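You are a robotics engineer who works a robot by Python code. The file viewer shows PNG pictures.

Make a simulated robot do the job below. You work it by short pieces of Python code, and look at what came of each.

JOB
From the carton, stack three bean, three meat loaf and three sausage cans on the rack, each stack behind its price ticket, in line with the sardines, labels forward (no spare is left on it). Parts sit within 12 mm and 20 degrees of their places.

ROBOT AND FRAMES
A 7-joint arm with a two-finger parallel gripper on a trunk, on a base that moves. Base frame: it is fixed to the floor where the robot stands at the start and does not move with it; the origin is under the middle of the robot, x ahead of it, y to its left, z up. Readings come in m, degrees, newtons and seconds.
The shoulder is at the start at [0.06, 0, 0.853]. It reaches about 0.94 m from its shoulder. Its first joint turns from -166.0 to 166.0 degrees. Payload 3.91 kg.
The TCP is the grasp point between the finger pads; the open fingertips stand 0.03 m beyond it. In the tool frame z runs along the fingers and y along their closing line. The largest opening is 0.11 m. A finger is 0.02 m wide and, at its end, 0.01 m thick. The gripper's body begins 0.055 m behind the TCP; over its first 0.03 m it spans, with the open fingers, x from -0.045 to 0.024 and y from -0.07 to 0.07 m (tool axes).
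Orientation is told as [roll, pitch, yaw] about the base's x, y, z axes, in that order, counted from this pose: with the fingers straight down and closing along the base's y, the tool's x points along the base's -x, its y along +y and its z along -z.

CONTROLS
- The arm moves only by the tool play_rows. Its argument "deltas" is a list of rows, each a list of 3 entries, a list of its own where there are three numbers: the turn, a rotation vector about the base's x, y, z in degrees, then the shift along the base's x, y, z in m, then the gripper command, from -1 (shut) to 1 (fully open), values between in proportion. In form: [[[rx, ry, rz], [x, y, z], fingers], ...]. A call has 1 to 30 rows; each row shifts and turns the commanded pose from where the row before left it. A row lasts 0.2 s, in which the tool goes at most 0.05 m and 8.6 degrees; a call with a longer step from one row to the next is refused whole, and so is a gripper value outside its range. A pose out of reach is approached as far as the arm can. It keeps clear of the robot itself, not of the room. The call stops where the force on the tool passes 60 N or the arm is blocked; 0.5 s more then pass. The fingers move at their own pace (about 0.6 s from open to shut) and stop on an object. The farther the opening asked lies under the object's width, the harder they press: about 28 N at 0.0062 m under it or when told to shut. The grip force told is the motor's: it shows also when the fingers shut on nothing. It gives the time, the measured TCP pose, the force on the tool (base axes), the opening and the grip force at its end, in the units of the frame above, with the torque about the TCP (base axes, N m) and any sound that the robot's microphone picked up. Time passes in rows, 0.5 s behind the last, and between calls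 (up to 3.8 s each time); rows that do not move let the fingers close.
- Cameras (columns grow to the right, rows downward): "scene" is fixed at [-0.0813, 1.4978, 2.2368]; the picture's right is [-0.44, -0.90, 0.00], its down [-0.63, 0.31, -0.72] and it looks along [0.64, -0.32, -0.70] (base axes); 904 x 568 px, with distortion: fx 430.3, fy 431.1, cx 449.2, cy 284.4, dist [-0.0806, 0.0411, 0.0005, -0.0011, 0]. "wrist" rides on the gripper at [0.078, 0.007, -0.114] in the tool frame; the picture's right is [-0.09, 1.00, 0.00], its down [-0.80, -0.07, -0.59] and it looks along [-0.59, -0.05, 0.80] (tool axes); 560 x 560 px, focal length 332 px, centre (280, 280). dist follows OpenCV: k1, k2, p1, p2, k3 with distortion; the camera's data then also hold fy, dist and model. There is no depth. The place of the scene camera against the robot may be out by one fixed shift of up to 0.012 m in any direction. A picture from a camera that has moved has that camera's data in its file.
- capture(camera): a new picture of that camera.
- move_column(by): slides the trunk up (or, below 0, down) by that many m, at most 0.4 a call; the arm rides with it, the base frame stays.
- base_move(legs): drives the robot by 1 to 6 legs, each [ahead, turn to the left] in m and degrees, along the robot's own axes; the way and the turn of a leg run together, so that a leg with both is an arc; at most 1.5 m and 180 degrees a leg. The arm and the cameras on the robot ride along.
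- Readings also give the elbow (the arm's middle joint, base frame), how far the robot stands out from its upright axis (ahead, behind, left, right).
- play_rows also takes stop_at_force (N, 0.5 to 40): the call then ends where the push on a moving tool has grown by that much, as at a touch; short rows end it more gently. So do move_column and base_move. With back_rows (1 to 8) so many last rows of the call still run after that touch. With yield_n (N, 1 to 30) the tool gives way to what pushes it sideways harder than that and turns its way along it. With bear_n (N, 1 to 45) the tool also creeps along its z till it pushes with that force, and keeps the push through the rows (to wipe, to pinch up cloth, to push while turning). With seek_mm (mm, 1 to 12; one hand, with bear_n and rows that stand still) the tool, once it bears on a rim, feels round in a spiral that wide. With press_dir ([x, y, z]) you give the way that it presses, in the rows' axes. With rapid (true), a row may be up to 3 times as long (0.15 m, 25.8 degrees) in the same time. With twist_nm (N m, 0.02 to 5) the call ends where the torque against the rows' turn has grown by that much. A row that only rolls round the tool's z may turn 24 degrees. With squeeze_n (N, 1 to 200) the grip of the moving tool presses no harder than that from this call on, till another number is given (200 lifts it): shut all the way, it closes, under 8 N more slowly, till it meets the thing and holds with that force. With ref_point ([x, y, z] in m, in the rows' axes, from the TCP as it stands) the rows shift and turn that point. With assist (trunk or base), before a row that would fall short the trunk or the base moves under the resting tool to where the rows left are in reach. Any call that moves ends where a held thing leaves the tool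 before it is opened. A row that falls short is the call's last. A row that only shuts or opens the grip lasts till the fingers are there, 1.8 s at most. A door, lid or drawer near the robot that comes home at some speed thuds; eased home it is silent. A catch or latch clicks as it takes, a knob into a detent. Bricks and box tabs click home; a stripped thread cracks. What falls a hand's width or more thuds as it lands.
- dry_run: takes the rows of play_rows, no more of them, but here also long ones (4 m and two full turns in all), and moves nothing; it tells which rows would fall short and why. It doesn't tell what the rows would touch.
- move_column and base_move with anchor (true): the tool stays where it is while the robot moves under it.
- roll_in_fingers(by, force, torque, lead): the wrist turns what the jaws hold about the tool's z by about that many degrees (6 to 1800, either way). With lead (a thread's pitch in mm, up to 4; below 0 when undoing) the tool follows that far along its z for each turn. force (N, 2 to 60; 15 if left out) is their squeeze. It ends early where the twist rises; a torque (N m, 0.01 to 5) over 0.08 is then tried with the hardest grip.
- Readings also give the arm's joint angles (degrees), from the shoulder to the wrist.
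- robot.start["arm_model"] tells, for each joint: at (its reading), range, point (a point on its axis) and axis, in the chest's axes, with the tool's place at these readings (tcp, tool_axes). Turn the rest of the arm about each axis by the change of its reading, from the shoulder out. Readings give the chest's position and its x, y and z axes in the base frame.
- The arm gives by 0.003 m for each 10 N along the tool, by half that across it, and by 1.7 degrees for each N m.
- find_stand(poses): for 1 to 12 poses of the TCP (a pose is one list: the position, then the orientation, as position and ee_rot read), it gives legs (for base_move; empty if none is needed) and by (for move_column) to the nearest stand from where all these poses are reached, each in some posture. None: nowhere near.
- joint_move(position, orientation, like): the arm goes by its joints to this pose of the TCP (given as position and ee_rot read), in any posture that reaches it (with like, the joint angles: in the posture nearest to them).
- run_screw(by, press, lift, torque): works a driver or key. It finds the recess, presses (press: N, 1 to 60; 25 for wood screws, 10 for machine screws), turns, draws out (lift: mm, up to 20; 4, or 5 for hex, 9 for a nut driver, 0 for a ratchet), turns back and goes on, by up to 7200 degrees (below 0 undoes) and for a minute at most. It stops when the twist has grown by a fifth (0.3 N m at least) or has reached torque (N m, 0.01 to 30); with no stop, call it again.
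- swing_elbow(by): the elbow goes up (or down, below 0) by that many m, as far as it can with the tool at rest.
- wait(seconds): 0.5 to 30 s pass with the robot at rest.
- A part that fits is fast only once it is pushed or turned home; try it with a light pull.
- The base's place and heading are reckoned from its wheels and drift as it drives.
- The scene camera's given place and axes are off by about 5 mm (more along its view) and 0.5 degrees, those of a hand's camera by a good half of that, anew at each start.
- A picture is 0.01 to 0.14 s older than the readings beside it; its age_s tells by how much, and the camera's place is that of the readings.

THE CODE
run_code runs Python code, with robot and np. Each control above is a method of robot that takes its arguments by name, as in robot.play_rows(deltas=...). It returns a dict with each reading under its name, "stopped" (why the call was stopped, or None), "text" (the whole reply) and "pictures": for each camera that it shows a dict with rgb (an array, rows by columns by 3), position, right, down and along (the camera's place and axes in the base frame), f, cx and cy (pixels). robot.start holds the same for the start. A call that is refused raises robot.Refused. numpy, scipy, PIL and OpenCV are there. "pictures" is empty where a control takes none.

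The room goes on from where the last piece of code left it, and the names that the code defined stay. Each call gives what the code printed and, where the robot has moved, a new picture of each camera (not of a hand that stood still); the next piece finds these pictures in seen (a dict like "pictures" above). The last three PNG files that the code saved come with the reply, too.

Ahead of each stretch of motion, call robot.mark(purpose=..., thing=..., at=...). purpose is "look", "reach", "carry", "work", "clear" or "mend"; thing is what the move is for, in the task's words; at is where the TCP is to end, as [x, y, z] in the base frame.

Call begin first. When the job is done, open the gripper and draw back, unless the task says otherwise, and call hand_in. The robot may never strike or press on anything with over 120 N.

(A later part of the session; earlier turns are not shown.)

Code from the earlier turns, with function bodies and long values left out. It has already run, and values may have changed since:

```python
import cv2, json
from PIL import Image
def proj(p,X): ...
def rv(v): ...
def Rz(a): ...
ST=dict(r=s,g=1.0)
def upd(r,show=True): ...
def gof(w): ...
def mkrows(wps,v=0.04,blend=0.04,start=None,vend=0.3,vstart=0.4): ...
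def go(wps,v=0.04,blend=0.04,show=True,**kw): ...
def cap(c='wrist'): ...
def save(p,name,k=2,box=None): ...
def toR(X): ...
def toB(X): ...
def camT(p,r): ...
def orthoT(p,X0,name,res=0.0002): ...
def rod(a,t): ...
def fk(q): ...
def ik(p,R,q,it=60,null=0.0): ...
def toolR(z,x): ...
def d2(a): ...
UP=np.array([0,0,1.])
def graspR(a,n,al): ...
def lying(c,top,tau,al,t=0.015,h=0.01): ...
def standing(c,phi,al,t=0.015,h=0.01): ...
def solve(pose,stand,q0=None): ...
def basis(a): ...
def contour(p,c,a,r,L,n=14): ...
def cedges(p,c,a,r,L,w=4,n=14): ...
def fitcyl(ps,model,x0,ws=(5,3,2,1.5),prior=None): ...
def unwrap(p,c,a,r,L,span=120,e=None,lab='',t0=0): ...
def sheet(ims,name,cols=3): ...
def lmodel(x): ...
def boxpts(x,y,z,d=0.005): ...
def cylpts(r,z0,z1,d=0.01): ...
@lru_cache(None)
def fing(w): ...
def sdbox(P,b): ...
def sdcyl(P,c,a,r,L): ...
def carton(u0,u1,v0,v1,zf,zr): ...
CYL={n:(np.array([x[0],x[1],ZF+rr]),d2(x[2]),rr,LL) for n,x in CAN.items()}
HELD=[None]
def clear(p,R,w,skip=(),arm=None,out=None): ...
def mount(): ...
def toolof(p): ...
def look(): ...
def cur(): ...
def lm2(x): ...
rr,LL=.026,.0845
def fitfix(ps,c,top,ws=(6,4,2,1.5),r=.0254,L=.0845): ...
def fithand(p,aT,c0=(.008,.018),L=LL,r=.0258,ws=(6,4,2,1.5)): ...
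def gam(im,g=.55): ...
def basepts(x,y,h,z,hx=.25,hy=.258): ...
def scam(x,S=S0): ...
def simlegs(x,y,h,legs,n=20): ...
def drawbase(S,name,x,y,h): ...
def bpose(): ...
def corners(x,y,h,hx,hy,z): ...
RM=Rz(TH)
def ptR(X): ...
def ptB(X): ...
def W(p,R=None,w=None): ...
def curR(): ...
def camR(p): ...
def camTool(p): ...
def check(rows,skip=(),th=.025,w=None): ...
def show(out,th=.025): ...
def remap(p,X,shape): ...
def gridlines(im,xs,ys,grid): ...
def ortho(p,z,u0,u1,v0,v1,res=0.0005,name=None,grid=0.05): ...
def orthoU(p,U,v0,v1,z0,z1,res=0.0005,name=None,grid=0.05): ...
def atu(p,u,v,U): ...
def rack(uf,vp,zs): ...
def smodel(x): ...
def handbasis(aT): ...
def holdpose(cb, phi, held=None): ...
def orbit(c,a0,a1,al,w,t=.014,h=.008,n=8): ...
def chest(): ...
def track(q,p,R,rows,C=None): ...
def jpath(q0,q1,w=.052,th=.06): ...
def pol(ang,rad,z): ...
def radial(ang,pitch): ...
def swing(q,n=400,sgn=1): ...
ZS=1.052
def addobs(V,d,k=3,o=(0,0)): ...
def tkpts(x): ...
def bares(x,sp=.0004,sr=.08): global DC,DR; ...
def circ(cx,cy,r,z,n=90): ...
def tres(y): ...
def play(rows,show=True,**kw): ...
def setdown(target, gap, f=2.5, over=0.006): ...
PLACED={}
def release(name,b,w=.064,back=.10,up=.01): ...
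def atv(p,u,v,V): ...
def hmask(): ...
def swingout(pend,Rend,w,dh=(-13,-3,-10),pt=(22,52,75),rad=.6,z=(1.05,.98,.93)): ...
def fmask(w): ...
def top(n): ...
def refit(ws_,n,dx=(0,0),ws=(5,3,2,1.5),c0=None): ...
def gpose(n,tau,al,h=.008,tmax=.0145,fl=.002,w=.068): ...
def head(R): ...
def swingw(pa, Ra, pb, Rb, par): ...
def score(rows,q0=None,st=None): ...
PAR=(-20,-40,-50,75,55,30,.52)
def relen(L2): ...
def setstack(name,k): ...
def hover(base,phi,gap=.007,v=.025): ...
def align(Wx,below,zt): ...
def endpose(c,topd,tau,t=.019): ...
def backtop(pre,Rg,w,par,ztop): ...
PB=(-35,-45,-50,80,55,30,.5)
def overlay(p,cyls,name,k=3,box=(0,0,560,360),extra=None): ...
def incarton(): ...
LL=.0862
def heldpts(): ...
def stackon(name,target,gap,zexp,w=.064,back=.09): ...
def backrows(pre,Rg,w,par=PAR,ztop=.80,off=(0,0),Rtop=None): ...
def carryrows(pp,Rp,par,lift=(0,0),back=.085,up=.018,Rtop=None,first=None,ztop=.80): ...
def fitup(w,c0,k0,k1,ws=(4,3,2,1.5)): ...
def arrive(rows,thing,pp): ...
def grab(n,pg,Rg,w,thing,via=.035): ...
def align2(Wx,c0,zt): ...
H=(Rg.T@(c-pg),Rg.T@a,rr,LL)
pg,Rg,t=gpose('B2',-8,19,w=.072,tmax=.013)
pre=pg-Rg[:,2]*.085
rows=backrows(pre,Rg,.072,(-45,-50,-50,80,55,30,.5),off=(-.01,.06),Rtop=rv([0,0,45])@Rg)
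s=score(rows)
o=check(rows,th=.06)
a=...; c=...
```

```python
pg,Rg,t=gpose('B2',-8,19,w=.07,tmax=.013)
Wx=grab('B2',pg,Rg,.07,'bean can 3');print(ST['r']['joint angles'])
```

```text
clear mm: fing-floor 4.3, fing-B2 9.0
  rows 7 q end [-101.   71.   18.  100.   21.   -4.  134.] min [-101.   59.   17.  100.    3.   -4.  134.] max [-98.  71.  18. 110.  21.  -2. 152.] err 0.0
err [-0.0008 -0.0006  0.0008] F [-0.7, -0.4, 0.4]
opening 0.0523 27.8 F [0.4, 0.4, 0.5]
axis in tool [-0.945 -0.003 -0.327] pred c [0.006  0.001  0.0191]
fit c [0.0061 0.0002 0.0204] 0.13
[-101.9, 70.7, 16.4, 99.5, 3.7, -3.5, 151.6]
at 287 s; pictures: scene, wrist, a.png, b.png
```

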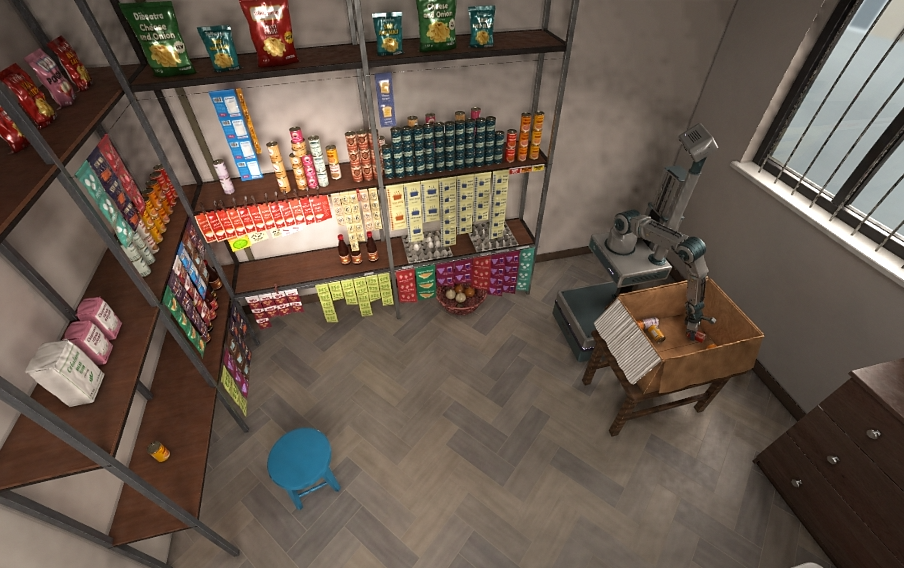

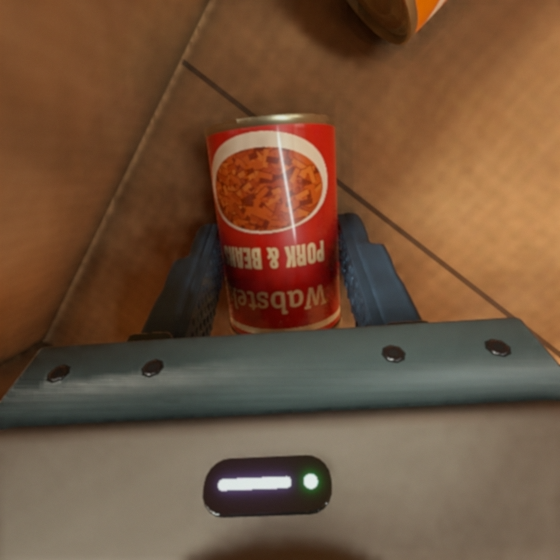

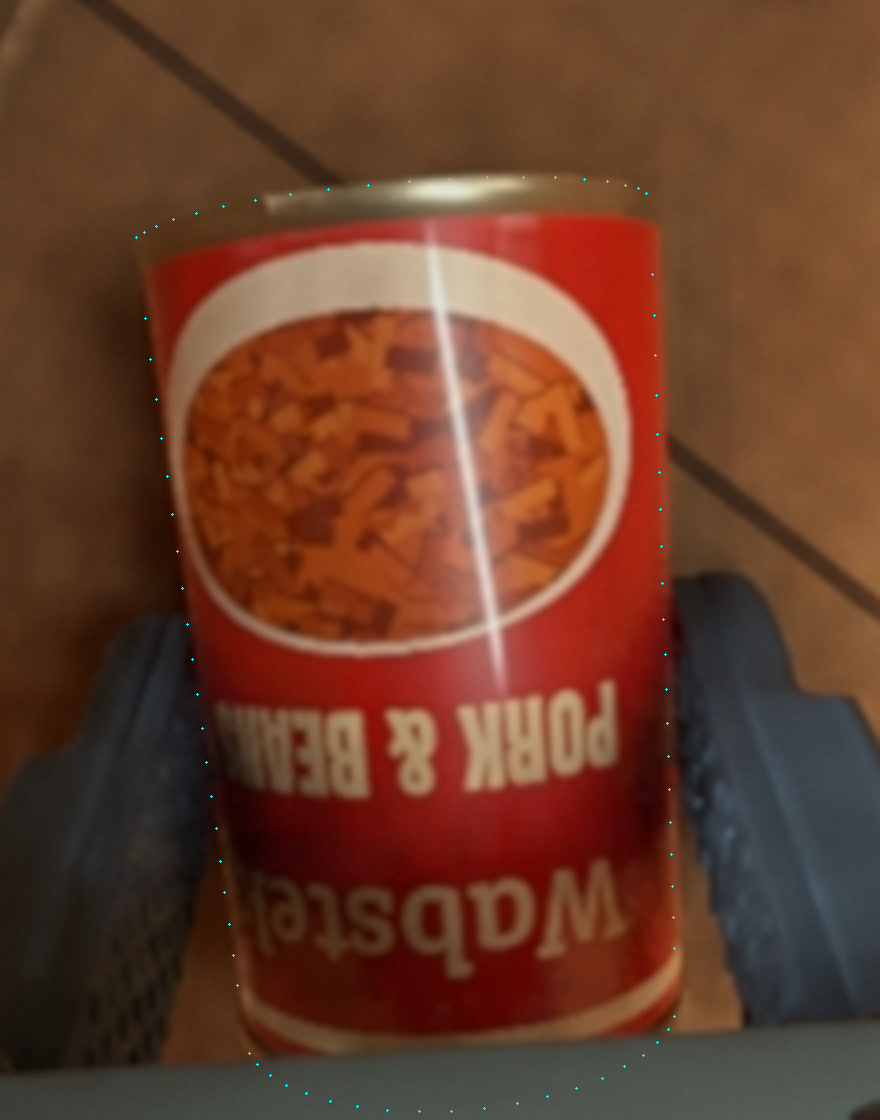

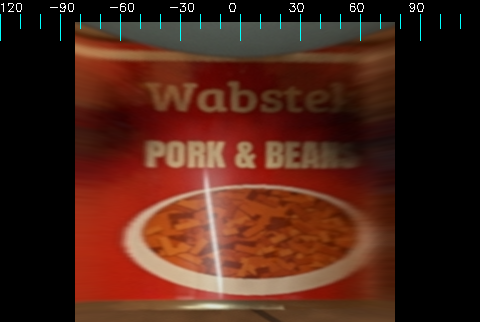

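```python
base=np.r_[1.6575,.5832,ZS+2*LL];phi=-7
pp,Rp=holdpose(base,phi);o={};clear(pp,Rp,.058,(),None,o);show(o,.03)
p,R=curR();cand=[]
for par in (PAR,PB,(-45,-50,-50,80,55,35,.5),(-45,-50,-45,80,55,35,.53)):
  for rt in (30,45,60):
    rows=carryrows(pp,Rp,par,lift=(-.01,.06),up=.02,Rtop=rv([0,0,rt])@R);s=score(rows);print(par,rt,s)
    if s['err']<.001:cand.append((s['travel']+4*s['n']-5*min(s['margin'],20),par,rt,rows))
cand.sort(key=lambda x:x[0]);print(cand[0][:3]);rows=cand[0][3];o=check(rows,th=.06);print(robot.dry_run(deltas=rows[:30])['text'][:300])
```

```text
clear mm: can-bean can 2 -0.0, fing-meat loaf can 3 5.9, can-meat loaf can 3 19.4, can-meat loaf can 2 19.9, can-sard0 20.2
(-20, -40, -50, 75, 55, 30, 0.52) 30 {'n': 38, 'end': array([ 14.,  35., -28.,  38., -45.,  73.,  62.]), 'margin': 22, 'step': np.float64(5.0), 'travel': 699, 'err': np.float64(0.0)}
(-20, -40, -50, 75, 55, 30, 0.52) 45 {'n': 39, 'end': array([ 15.,  35., -25.,  38., -48.,  74.,  62.]), 'margin': 22, 'step': np.float64(4.7), 'travel': 705, 'err': np.float64(0.0)}
(-20, -40, -50, 75, 55, 30, 0.52) 60 {'n': 40, 'end': array([ 16.,  35., -23.,  38., -49.,  74.,  62.]), 'margin': 22, 'step': np.float64(4.7), 'travel': 714, 'err': np.float64(0.0)}
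(-35, -45, -50, 80, 55, 30, 0.5) 30 {'n': 38, 'end': array([ 14.,  35., -29.,  38., -45.,  73.,  61.]), 'margin': 22, 'step': np.float64(4.9), 'travel': 681, 'err': np.float64(0.0)}
(-35, -45, -50, 80, 55, 30, 0.5) 45 {'n': 38, 'end': array([ 15.,  35., -26.,  38., -47.,  74.,  62.]), 'margin': 22, 'step': np.float64(4.9), 'travel': 683, 'err': np.float64(0.0)}
(-35, -45, -50, 80, 55, 30, 0.5) 60 {'n': 39, 'end': array([ 15.,  35., -24.,  38., -48.,  74.,  62.]), 'margin': 22, 'step': np.float64(5.0), 'travel': 689, 'err': np.float64(0.0)}
(-45, -50, -50, 80, 55, 35, 0.5) 30 {'n': 38, 'end': array([ 12.,  36., -33.,  38., -42.,  72.,  61.]), 'margin': 22, 'step': np.float64(4.6), 'travel': 648, 'err': np.float64(0.0)}
(-45, -50, -50, 80, 55, 35, 0.5) 45 {'n': 38, 'end': array([ 13.,  35., -30.,  38., -44.,  73.,  61.]), 'margin': 22, 'step': np.float64(4.8), 'travel': 650, 'err': np.float64(0.0)}
(-45, -50, -50, 80, 55, 35, 0.5) 60 {'n': 39, 'end': array([ 14.,  35., -28.,  38., -45.,  73.,  62.]), 'margin': 22, 'step': np.float64(4.6), 'travel': 656, 'err': np.float64(0.0)}
(-45, -50, -45, 80, 55, 35, 0.53) 30 {'n': 39, 'end': array([ 11.,  36., -35.,  38., -40.,  72.,  60.]), 'margin': 22, 'step': np.float64(4.4), 'travel': 629, 'err': np.float64(0.0)}
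(-45, -50, -45, 80, 55, 35, 0.53) 45 {'n': 39, 'end': array([ 13.,  35., -32.,  38., -42.,  72.,  61.]), 'margin': 22, 'step': np.float64(4.7), 'travel': 631, 'err': np.float64(0.0)}
(-45, -50, -45, 80, 55, 35, 0.53) 60 {'n': 40, 'end': array([ 13.,  35., -31.,  38., -43.,  73.,  61.]), 'margin': 22, 'step': np.float64(4.5), 'travel': 637, 'err': np.float64(0.0)}
(685, (-45, -50, -45, 80, 55, 35, 0.53), 30)
  clear mm: can-floor 12.1, fing-floor 18.1, can-M1 37.2, can-bean can 2 39.3, can-right 43.1, fing-right 57.8, fing-meat loaf can 3 57.8, can-sard0 58.4, body-right 59.8
  rows 39 q end [ 11.  36. -35.  38. -40.  72.  60.] min [-102.    4.  -35.   38.  -47.   -3.   59.] max [ 11.  69.  27. 110.   9.  72. 150.] err 0.0
every row is in reach
at 287 s; pictures: scene, wrist
```

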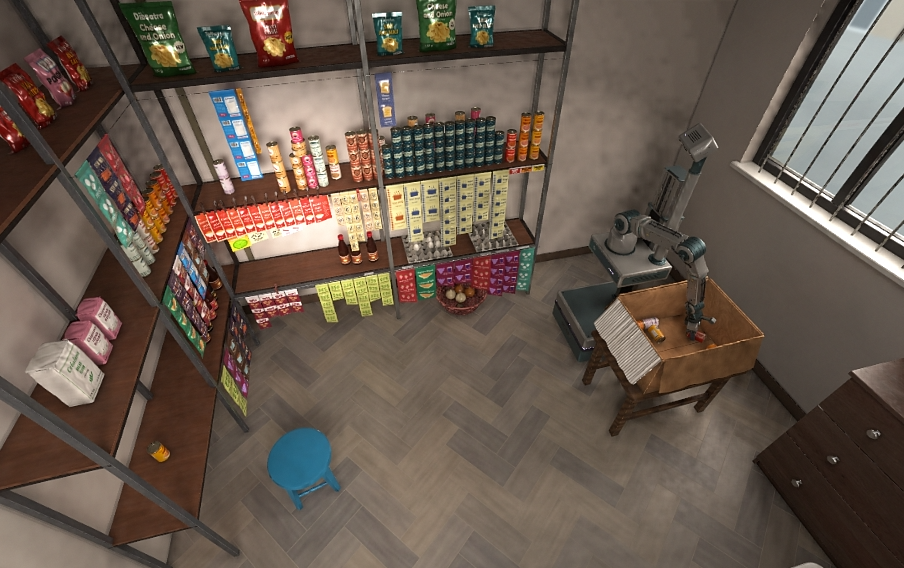

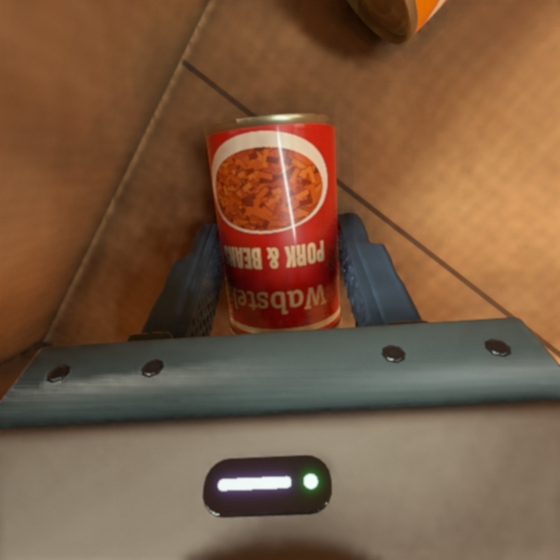

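```python
s=score(rows);h=Rp[:,2]*[1,1,0];h/=np.linalg.norm(h);e=pp-h*.085+UP*.02;s0=(ptB(e),RM@Rp)
print(score(mkrows([W(pp+UP*.008,Rp)],start=s0,v=.02),s['end'],s0))
for dz in (.05,.1,.15):
    s1=(ptB(e-UP*dz),RM@Rp);q1=score(mkrows([W(e-UP*dz,Rp)],start=s0,v=.02),s['end'],s0)['end']
    print(dz,score(mkrows([W(pp+UP*(.008-dz),Rp)],start=s1,v=.02),q1,s1))
print(ST['r']['chest position']);print(ST['r']['text'][-700:])
```

```text
{'n': 7, 'end': array([ 29.,  49., -31.,  12., -31.,  75.,  50.]), 'margin': 10, 'step': np.float64(3.4), 'travel': 84, 'err': np.float64(0.0007)}
0.05 {'n': 7, 'end': array([ 18.,  40., -37.,  43., -37.,  60.,  63.]), 'margin': 41, 'step': np.float64(1.2), 'travel': 48, 'err': np.float64(0.0)}
0.1 {'n': 7, 'end': array([ 13.,  38., -40.,  56., -40.,  54.,  71.]), 'margin': 54, 'step': np.float64(1.2), 'travel': 45, 'err': np.float64(0.0)}
0.15 {'n': 7, 'end': array([ 10.,  39., -43.,  64., -43.,  48.,  79.]), 'margin': 61, 'step': np.float64(1.2), 'travel': 43, 'err': np.float64(0.0)}
[1.1311, -0.1714, 0.9233]
time: 287.1
position: [0.6389, -0.2894, 0.4988]
ee_rot: [-8.6, 18.8, 28.0]
ft_force: [0.4, 0.4, 0.5]
mean force: [0.15, 0.25, 0.56]
moment: [0.0, 0.0, 0.01]
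opening: 0.0523
gripper_force: 27.8
joint angles: [-101.9, 70.7, 16.4, 99.5, 3.7, -3.5, 151.6]
elbow: [0.7753, -0.1312, 1.0157]
joints allow a turn about the tool's z of: [130.0, -130.0]
trunk travel left (down, up): [-0.37, 0.24]
robot x, y, heading: [1.1298, -0.1702, 79.1]
stands out: [0.256, 0.257, 0.53, 0.258]
chest position: [1.1311, -0.1714, 0.9233]
chest axes: [[0.1857, 0.9826, 0.0], [-0.9826, 0.1857, -0.0002], [-0.0002, 0.0, 1.0]]
stops so far: 1
at 287 s; pictures: none, as the robot has not moved
```

```python
robot.mark(purpose="carry",thing="bean can 3",at=ptB(pp).tolist())
r=robot.move_column(by=.12);upd(r,True);Wx=look();p,R=curR();print(p,r['chest position'],r['opening'],r['stopped'])
h=Rp[:,2]*[1,1,0];h/=np.linalg.norm(h);e=pp-h*.085+UP*.02;cand=[]
for par in (PB,(-45,-50,-50,80,55,35,.5),(-45,-50,-45,80,55,35,.53)):
  for rt in (20,35):
    l2=np.r_[p[:2]+[-.01,.06],.82];Rt=rv([0,0,rt])@R
    rows=mkrows([W(l2,Rt)]+[W(*x) for x in swingw(l2,Rt,e,Rp,par)]+[W(e,Rp)],blend=.07,v=.0495);s=score(rows);print(par,rt,s)
    if s['err']<.001:cand.append((s['travel']+4*s['n']-5*min(s['margin'],20),par,rt,rows))
cand.sort(key=lambda x:x[0]);print(cand[0][:3]);rows=cand[0][3];o=check(rows,th=.07)
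```

```text
{'stopped': None, 'time': 289.2, 'position': [0.6383, -0.2907, 0.618], 'ee_rot': [-8.6, 18.8, 28.0], 'ft_force': [0.2, -0.3, -1.9], 'moment': [0.01, -0.01, 0.01], 'opening': 0.0523, 'gripper_force': 28.1, 'joint angles': [-102.1, 70.8, 16.2, 99.3, 1.9, -3.5, 153.6], 'elbow': [0.7695, -0.1301, 1.1364]}
[ 0.6431 -0.1362  0.6176] [1.1307, -0.1721, 1.0443] 0.0523 None
(-35, -45, -50, 80, 55, 30, 0.5) 20 {'n': 36, 'end': array([  4.,  31., -35.,  68., -53.,  60.,  83.]), 'margin': 21, 'step': np.float64(4.1), 'travel': 626, 'err': np.float64(0.0)}
(-35, -45, -50, 80, 55, 30, 0.5) 35 {'n': 36, 'end': array([  6.,  30., -32.,  68., -55.,  61.,  84.]), 'margin': 21, 'step': np.float64(4.2), 'travel': 623, 'err': np.float64(0.0)}
(-45, -50, -50, 80, 55, 35, 0.5) 20 {'n': 36, 'end': array([  2.,  32., -39.,  68., -50.,  58.,  82.]), 'margin': 21, 'step': np.float64(3.6), 'travel': 589, 'err': np.float64(0.0)}
(-45, -50, -50, 80, 55, 35, 0.5) 35 {'n': 36, 'end': array([  3.,  31., -36.,  68., -52.,  59.,  83.]), 'margin': 21, 'step': np.float64(4.2), 'travel': 585, 'err': np.float64(0.0)}
(-45, -50, -45, 80, 55, 35, 0.53) 20 {'n': 37, 'end': array([  1.,  32., -41.,  68., -49.,  58.,  81.]), 'margin': 21, 'step': np.float64(3.5), 'travel': 568, 'err': np.float64(0.0)}
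(-45, -50, -45, 80, 55, 35, 0.53) 35 {'n': 37, 'end': array([  2.,  31., -38.,  68., -51.,  59.,  82.]), 'margin': 21, 'step': np.float64(4.1), 'travel': 564, 'err': np.float64(0.0)}
(612, (-45, -50, -45, 80, 55, 35, 0.53), 35)
  clear mm: can-bean can 2 39.3, can-right 44.4, fing-meat loaf can 3 57.8, can-sard0 58.4, fing-right 60.3, body-right 62.9, can-meat loaf can 3 63.5, can-meat loaf can 2 67.3
  rows 37 q end [  2.  31. -38.  68. -51.  59.  82.] min [-101.    6.  -38.   68.  -56.   -2.   68.] max [  2.  69.  29. 113.   2.  59. 151.] err 0.0
at 289 s; pictures: scene, wrist
```

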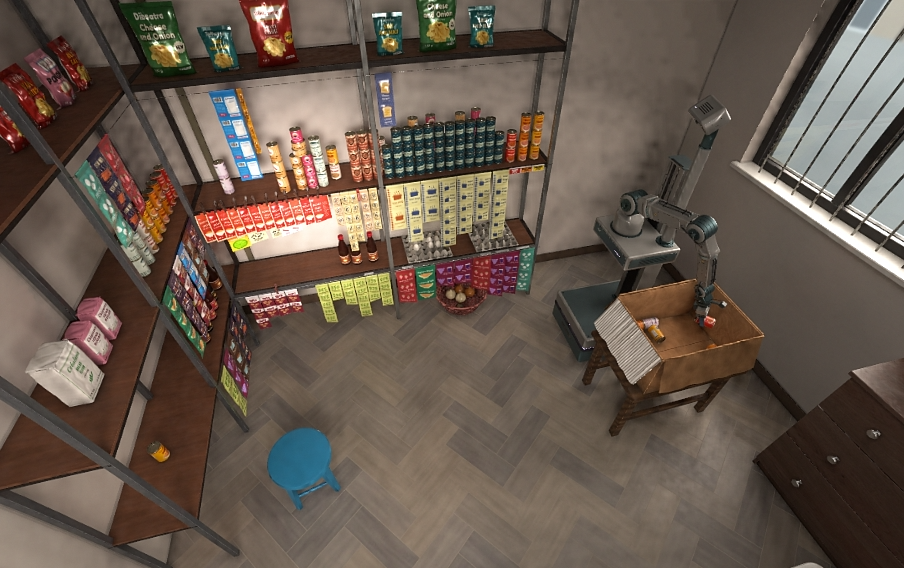

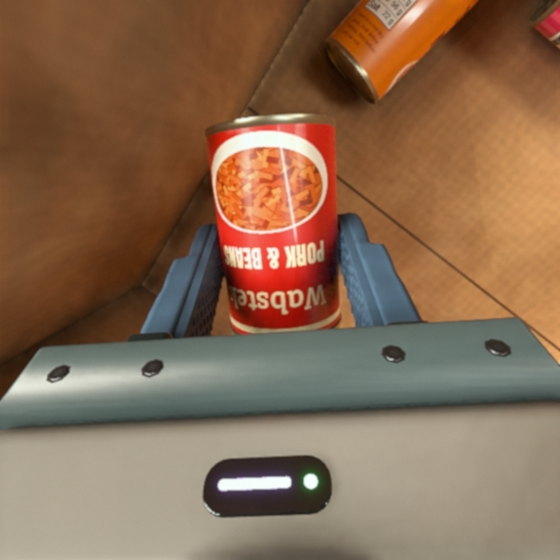

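```python
d=robot.dry_run(deltas=rows[:30])['text'];print(d[:200])
if d.startswith('every row'): Wx=arrive(rows,'bean can 3',pp)
```

```text
every row is in reach
{'stopped': None, 'time': 297.6, 'position': [1.6541, 0.2927, 1.2996], 'ee_rot': [0.7, -70.8, -16.2], 'ft_force': [-1.1, -0.2, -2.4], 'moment': [-0.01, 0.05, 0.02], 'opening': 0.0523, 'gripper_force': 27.2, 'joint angles': [9.8, 29.1, -24.8, 68.2, -59.0, 62.1, 85.5], 'elbow': [1.2329, 0.0835, 1.3613]}
[0.0063 0.0002 0.0195] [0.0061 0.     0.0198] 0.1549409471742773
at 298 s; pictures: scene, wrist, a.png
```

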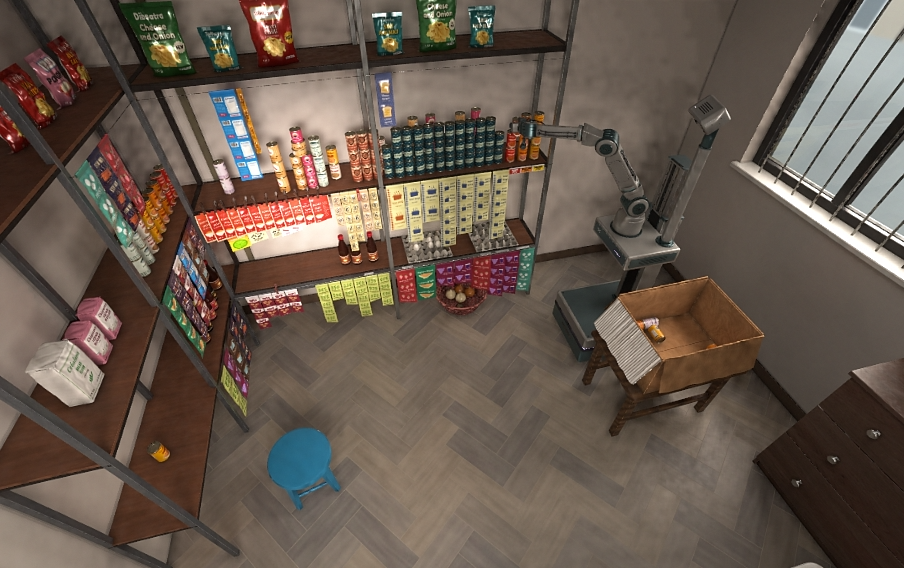

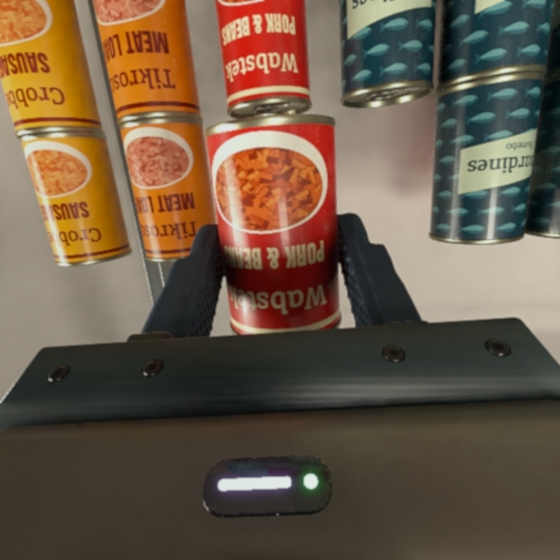

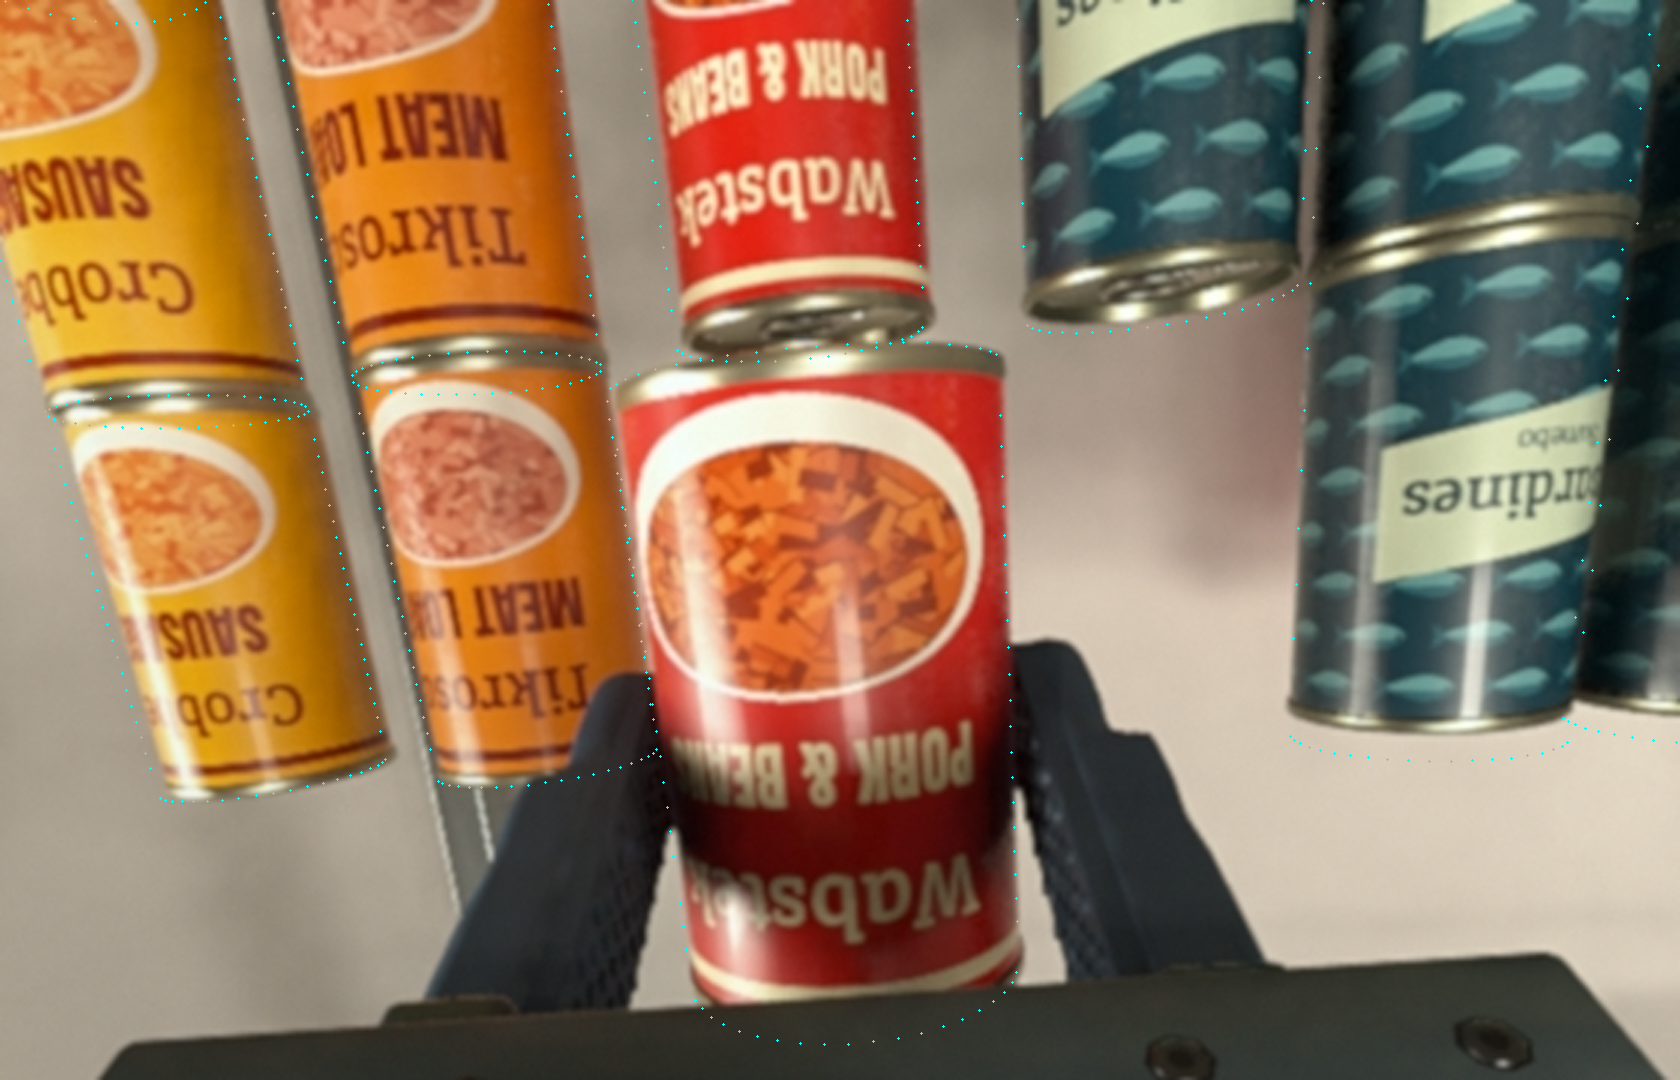

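```python
Wx=hover(base+[0,.0003,0],phi,gap=.0075);hb,y=align2(Wx,(1.658,.5835),ZS+2*LL-.0015)
```

```text
clear mm: can-bean can 2 7.5, fing-meat loaf can 3 9.2
  rows 6 q end [ 19.  36. -26.  60. -53.  55.  79.] min [ 11.  30. -26.  60. -58.  55.  79.] max [ 19.  36. -25.  67. -53.  62.  85.] err 0.0
err [-0.002  -0.0023 -0.0001] F [0.5, 0.7, -2.4] rot err [ 0.1192 -0.3748  0.3945]
held base [1.6559 0.5815 1.2319] lower top [1.6603 0.582  1.2231] 0.1
at 299 s; pictures: scene, wrist, a.png
```

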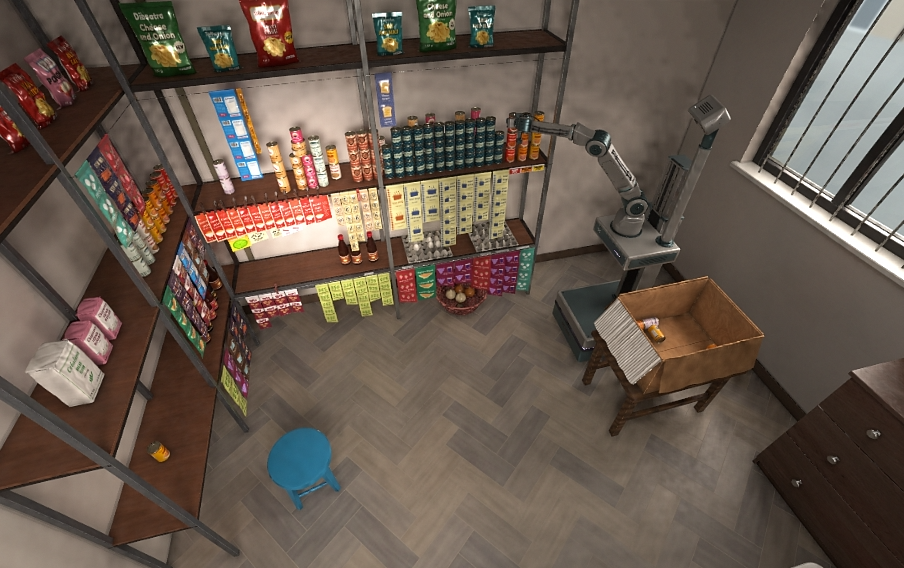

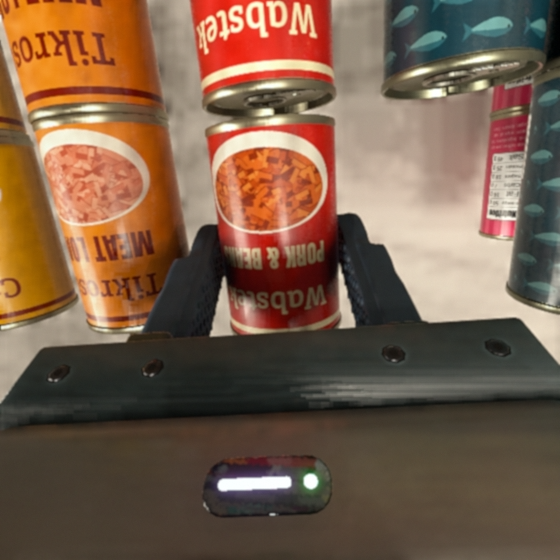

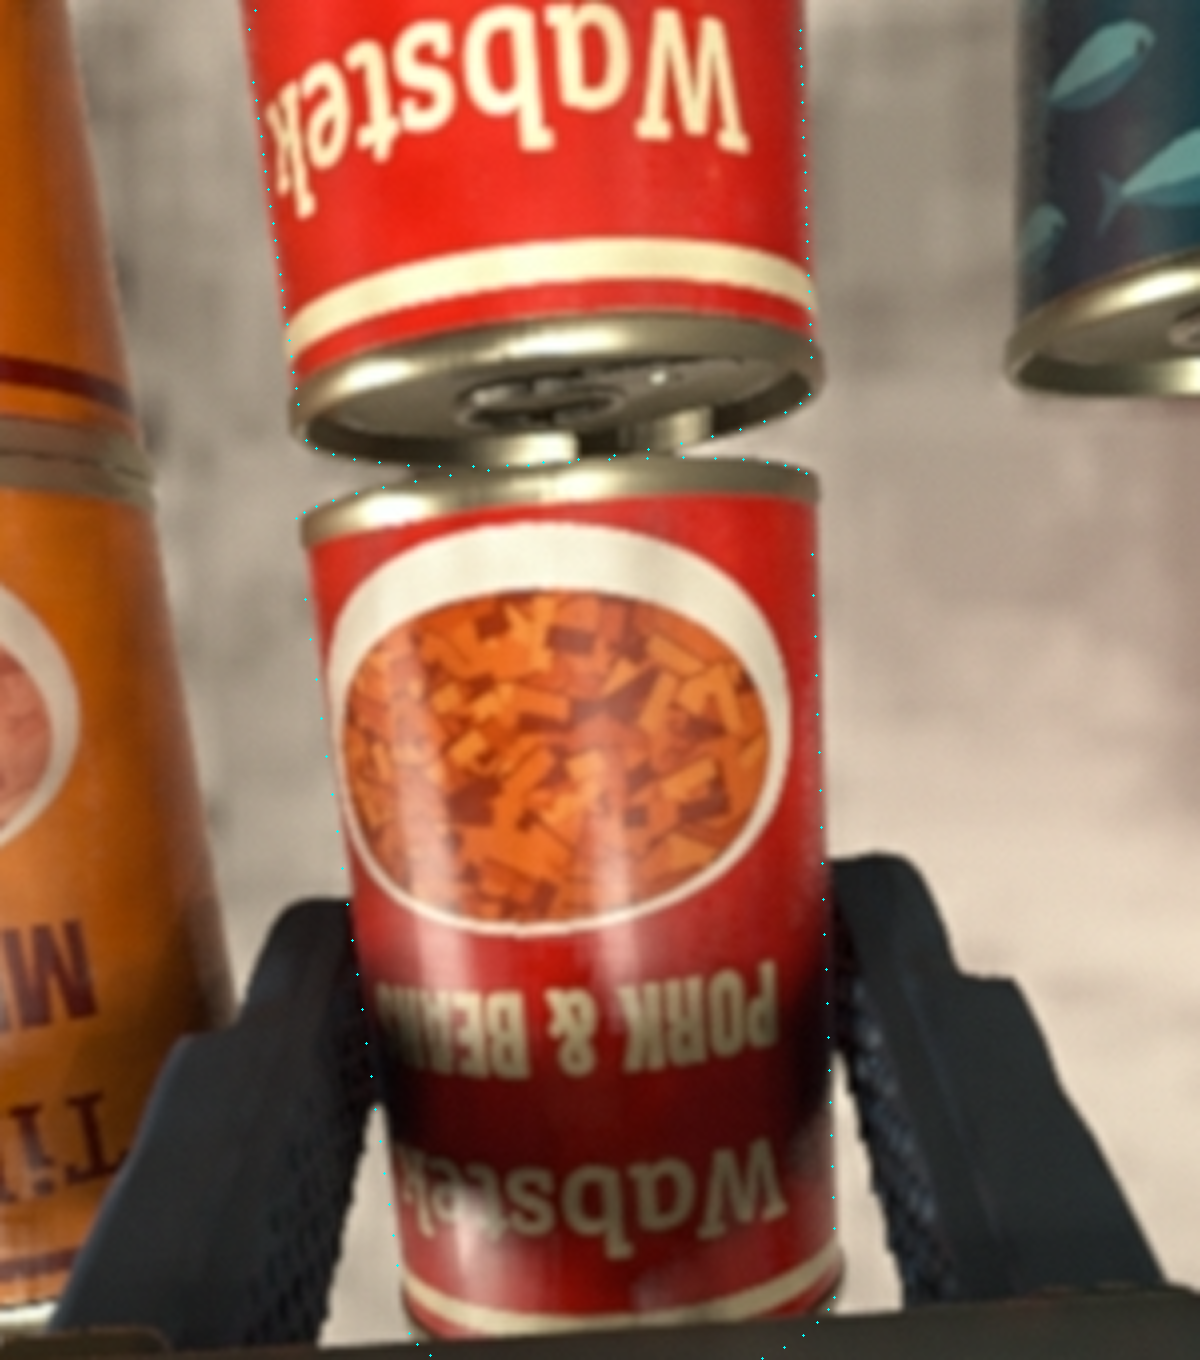

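```python
from scipy.ndimage import map_coordinates
Ws=[look() for _ in range(3)];w=camR(Ws[0]);img=np.mean([x['rgb'].astype(float) for x in Ws],0)
p,R=curR();ch=p+R@HELD[0][0];ah=R@HELD[0][1]
def sidefit(c,a,hs,r=.0255):
    # sub-pixel left/right silhouette against the grey wall, by colour distance; returns implied axis position
    out=[]
    for h_ in hs:
        X=c+a*h_;o=w['position']-X;o-=a*(o@a);rho=np.linalg.norm(o);o/=rho;t=np.cross(a,o);k=r/rho;E=[]
        for sg in(1,-1):
            P=X+r*(k*o+sg*np.sqrt(1-k*k)*t);uv=proj(w,P)[0];xs=uv[0]+np.arange(-5,5.01,.1)
            col=np.stack([map_coordinates(img[...,j],[np.full_like(xs,uv[1]-.5),xs-.5],order=1) for j in range(3)],1)
            s_=col[:,0]-col[:,1]+0*col[:,2];g=col[:,1];d=np.abs(np.gradient(g));i=np.argmax(np.convolve(d,np.ones(9)/9,'same'));m=slice(max(0,i-12),i+13)
            E.append((xs[m]*d[m]).sum()/d[m].sum()-uv[0])
            E.append(uv[0])
        out.append((h_,E[0],E[2],E[1],E[3]))
    return np.array(out)
np.set_printoptions(precision=3,suppress=True)
print('held');print(sidefit(ch,ah,np.arange(-.037,-.015,.004)))
print('lower');print(sidefit(np.array([1.6582,.5822,1.2231]),UP,np.arange(-.03,-.004,.004)))
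np.set_printoptions(precision=4,suppress=True)
t=np.linspace(0,6.283,80);circ=lambda c,a,r=.0262:c+r*(np.outer(np.cos(t),basis(a)[0])+np.outer(np.sin(t),basis(a)[1]))
w2=dict(w);w2['rgb']=img.astype(np.uint8)
overlay(w2,[],'a.png',8,(190,60,350,160),extra=np.vstack([circ(ch-ah*(LL/2-.0005),ah),circ(np.array([1.6582,.5822,1.2226]),UP)]))
```

```text
held
[[ -0.037   1.271   1.937 206.811 332.363]
 [ -0.033   4.524   2.074 208.282 332.719]
 [ -0.029   2.531   1.9   209.727 333.068]
 [ -0.025   4.387   2.298 211.147 333.412]
 [ -0.021   3.519   2.065 212.542 333.749]
 [ -0.017   3.771   1.857 213.914 334.081]]
lower
[[ -0.03   -0.05    1.447 192.216 329.653]
 [ -0.026   2.924   1.823 194.013 330.093]
 [ -0.022   3.515   0.547 195.774 330.523]
 [ -0.018   0.453   0.94  197.501 330.946]
 [ -0.014  -0.04   -0.279 199.195 331.36 ]
 [ -0.01    3.914  -3.8   200.857 331.766]
 [ -0.006   1.395  -0.245 202.488 332.164]]
at 299 s; pictures: a.png
```

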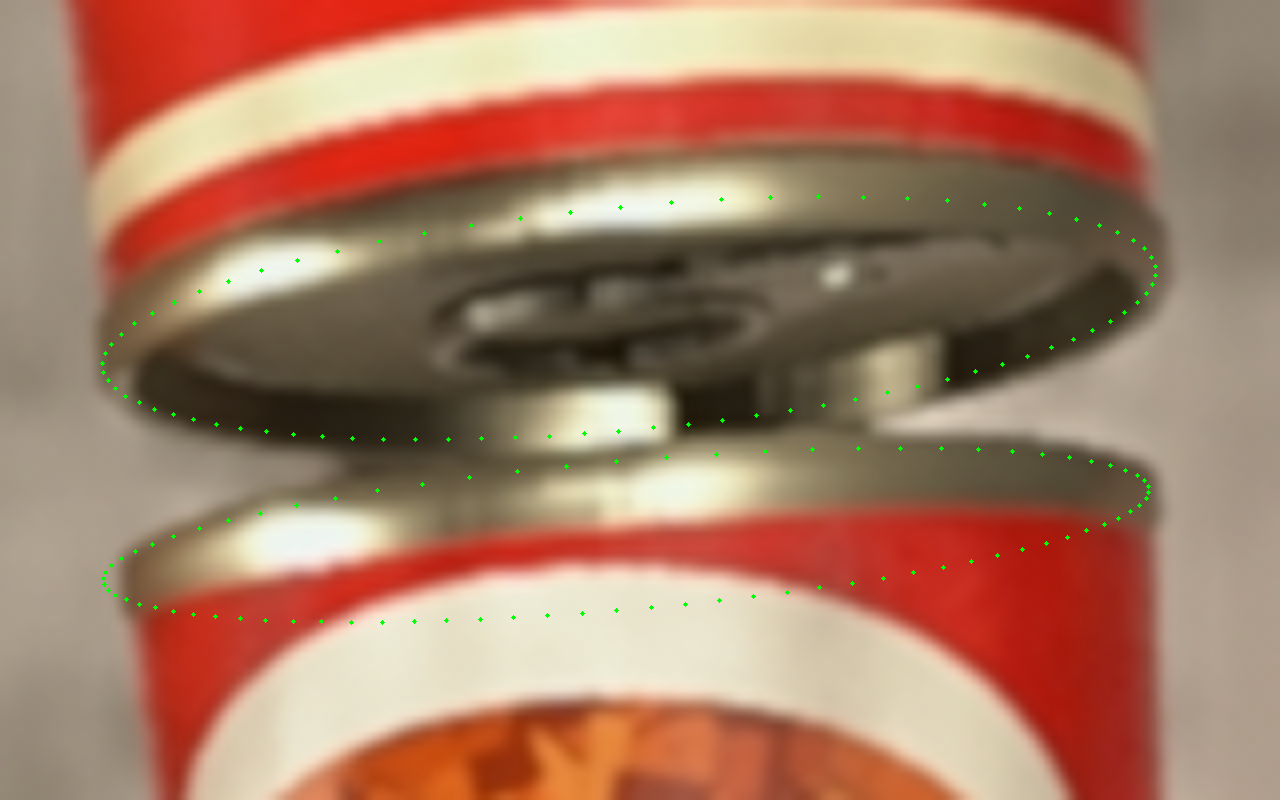

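```python
Wx,b=setdown((1.6561,.5814),.008);save(Wx,'b.png',4,(130,10,430,250))
```

```text
STOP: stopped in row 8: the force on the tool changed by as much as was asked; the commanded pose now lies on the row's line, as far along as the tool got
F [-0.3, 0.9, 0.4] M [-0.04, 0.06, -0.02] down 0.0059 base [1.6567 0.582  1.2261] axis [-0.0057 -0.0001  1.    ]
at 301 s; pictures: scene, wrist, b.png
```

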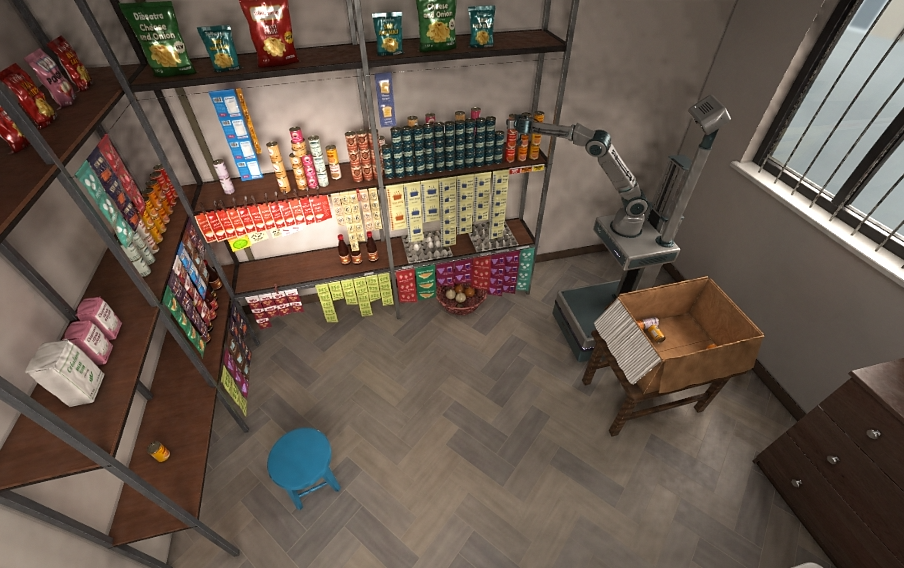

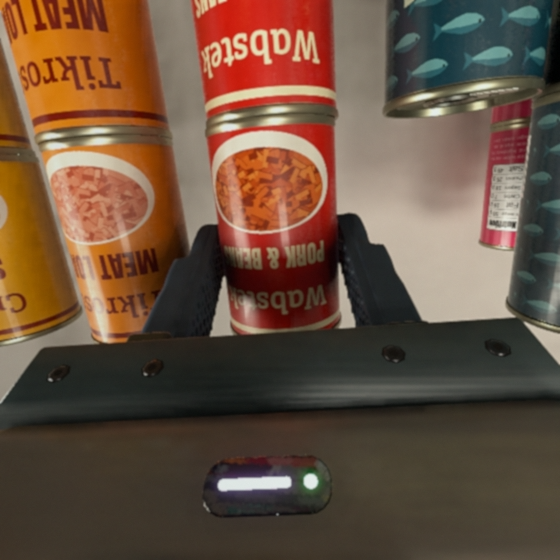

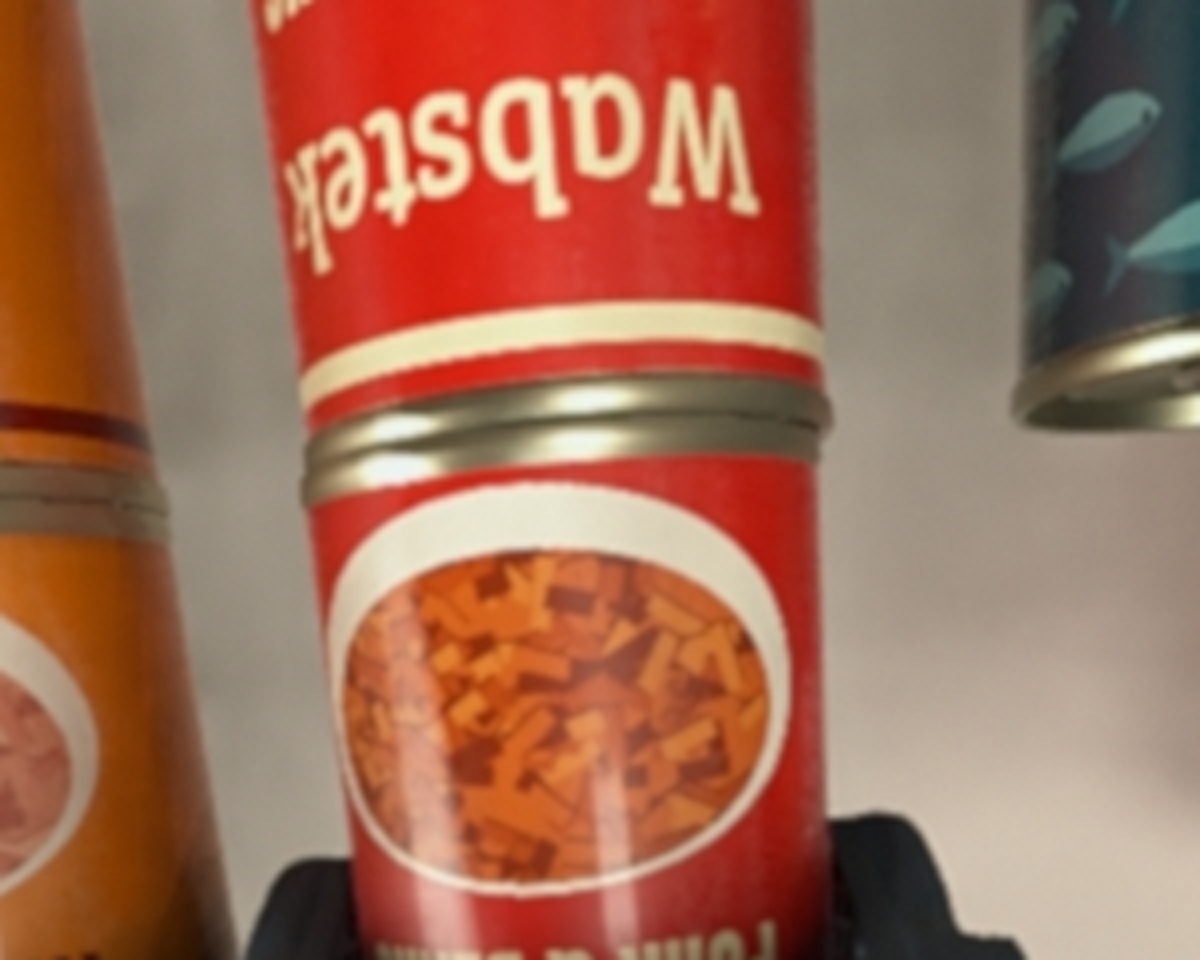

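```python
p,R=curR();name='bean can 3';Hs=HELD[0]
CYL[name]=(b+UP*LL/2,UP,rr,LL);PLACED[name]=b.copy();HELD[0]=None;ST['g']=gof(.0585)
h=R[:,2]*[1,1,0];h/=np.linalg.norm(h)
Rf=graspR(UP,-d2(-7),30);pf=np.array([1.42,.555,1.245])
rows=[[[0,0,0],[0,0,0],gof(.0585)]]+mkrows([W(p-h*.075+UP*.008,R,.0585),W(pf,Rf,.11)],v=.03,blend=.025,vend=.3)
o=check(rows,th=.03);print(score(rows));print([round(r_[2],2) for r_ in rows]);print(np.round([toR(np.array(r_[1])) for r_ in rows],4))
```

```text
clear mm: fing-bean can 3 3.5, fing-meat loaf can 3 4.2
  rows 11 q end [ -8.  15. -27.  91. -56.  70.  96.] min [ -8.  15. -28.  62. -59.  54.  82.] max [ 19.  35. -25.  91. -56.  70.  96.] err 0.0
{'n': 11, 'end': array([ -8.,  15., -27.,  91., -56.,  70.,  96.]), 'margin': 45, 'step': np.float64(2.3), 'travel': 114, 'err': np.float64(0.0)}
[0.06, 0.06, 0.06, 0.06, 0.18, 0.35, 0.53, 0.69, 0.83, 0.93, 1.0]
[[ 0.      0.      0.    ]
 [-0.0149  0.0017  0.0016]
 [-0.0217  0.0025  0.0023]
 [-0.0278  0.0025  0.0022]
 [-0.0284 -0.0029 -0.0038]
 [-0.0269 -0.0069 -0.0081]
 [-0.0268 -0.007  -0.0082]
 [-0.0258 -0.0067 -0.0079]
 [-0.021  -0.0054 -0.0064]
 [-0.0158 -0.0041 -0.0048]
 [-0.0106 -0.0028 -0.0033]]
at 301 s; pictures: none, as the robot has not moved
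```

```python
for i,g in zip(range(4,11),(rows[0][2],.2,.42,.64,.82,.95,1.)):rows[i][2]=float(g)
robot.mark(purpose="clear",thing="bean can 3",at=ptB(pf).tolist())
r=play(rows);Wz=look();w=camR(Wz)
setstack('bean can 3',3)
im=np.rot90(Wz['rgb'][:350],2);Image.fromarray(cv2.resize(np.ascontiguousarray(im),None,fx=3,fy=3,interpolation=cv2.INTER_CUBIC)).save('b.png')
overlay(w,[c for n,c in CYL.items() if c[0][2]>1],'a.png')
```

```text
{'stopped': None, 'time': 304.2, 'position': [1.5128, 0.2717, 1.2434], 'ee_rot': [0.0, -59.9, -16.1], 'ft_force': [0.1, 0.1, 0.1], 'moment': [0.01, 0.01, 0.0], 'opening': 0.1099, 'gripper_force': 0.1, 'joint angles': [-5.1, 15.2, -23.7, 91.3, -56.7, 70.6, 96.7], 'elbow': [1.1716, 0.0151, 1.4031]}
at 304 s; pictures: scene, wrist, b.png, a.png
```

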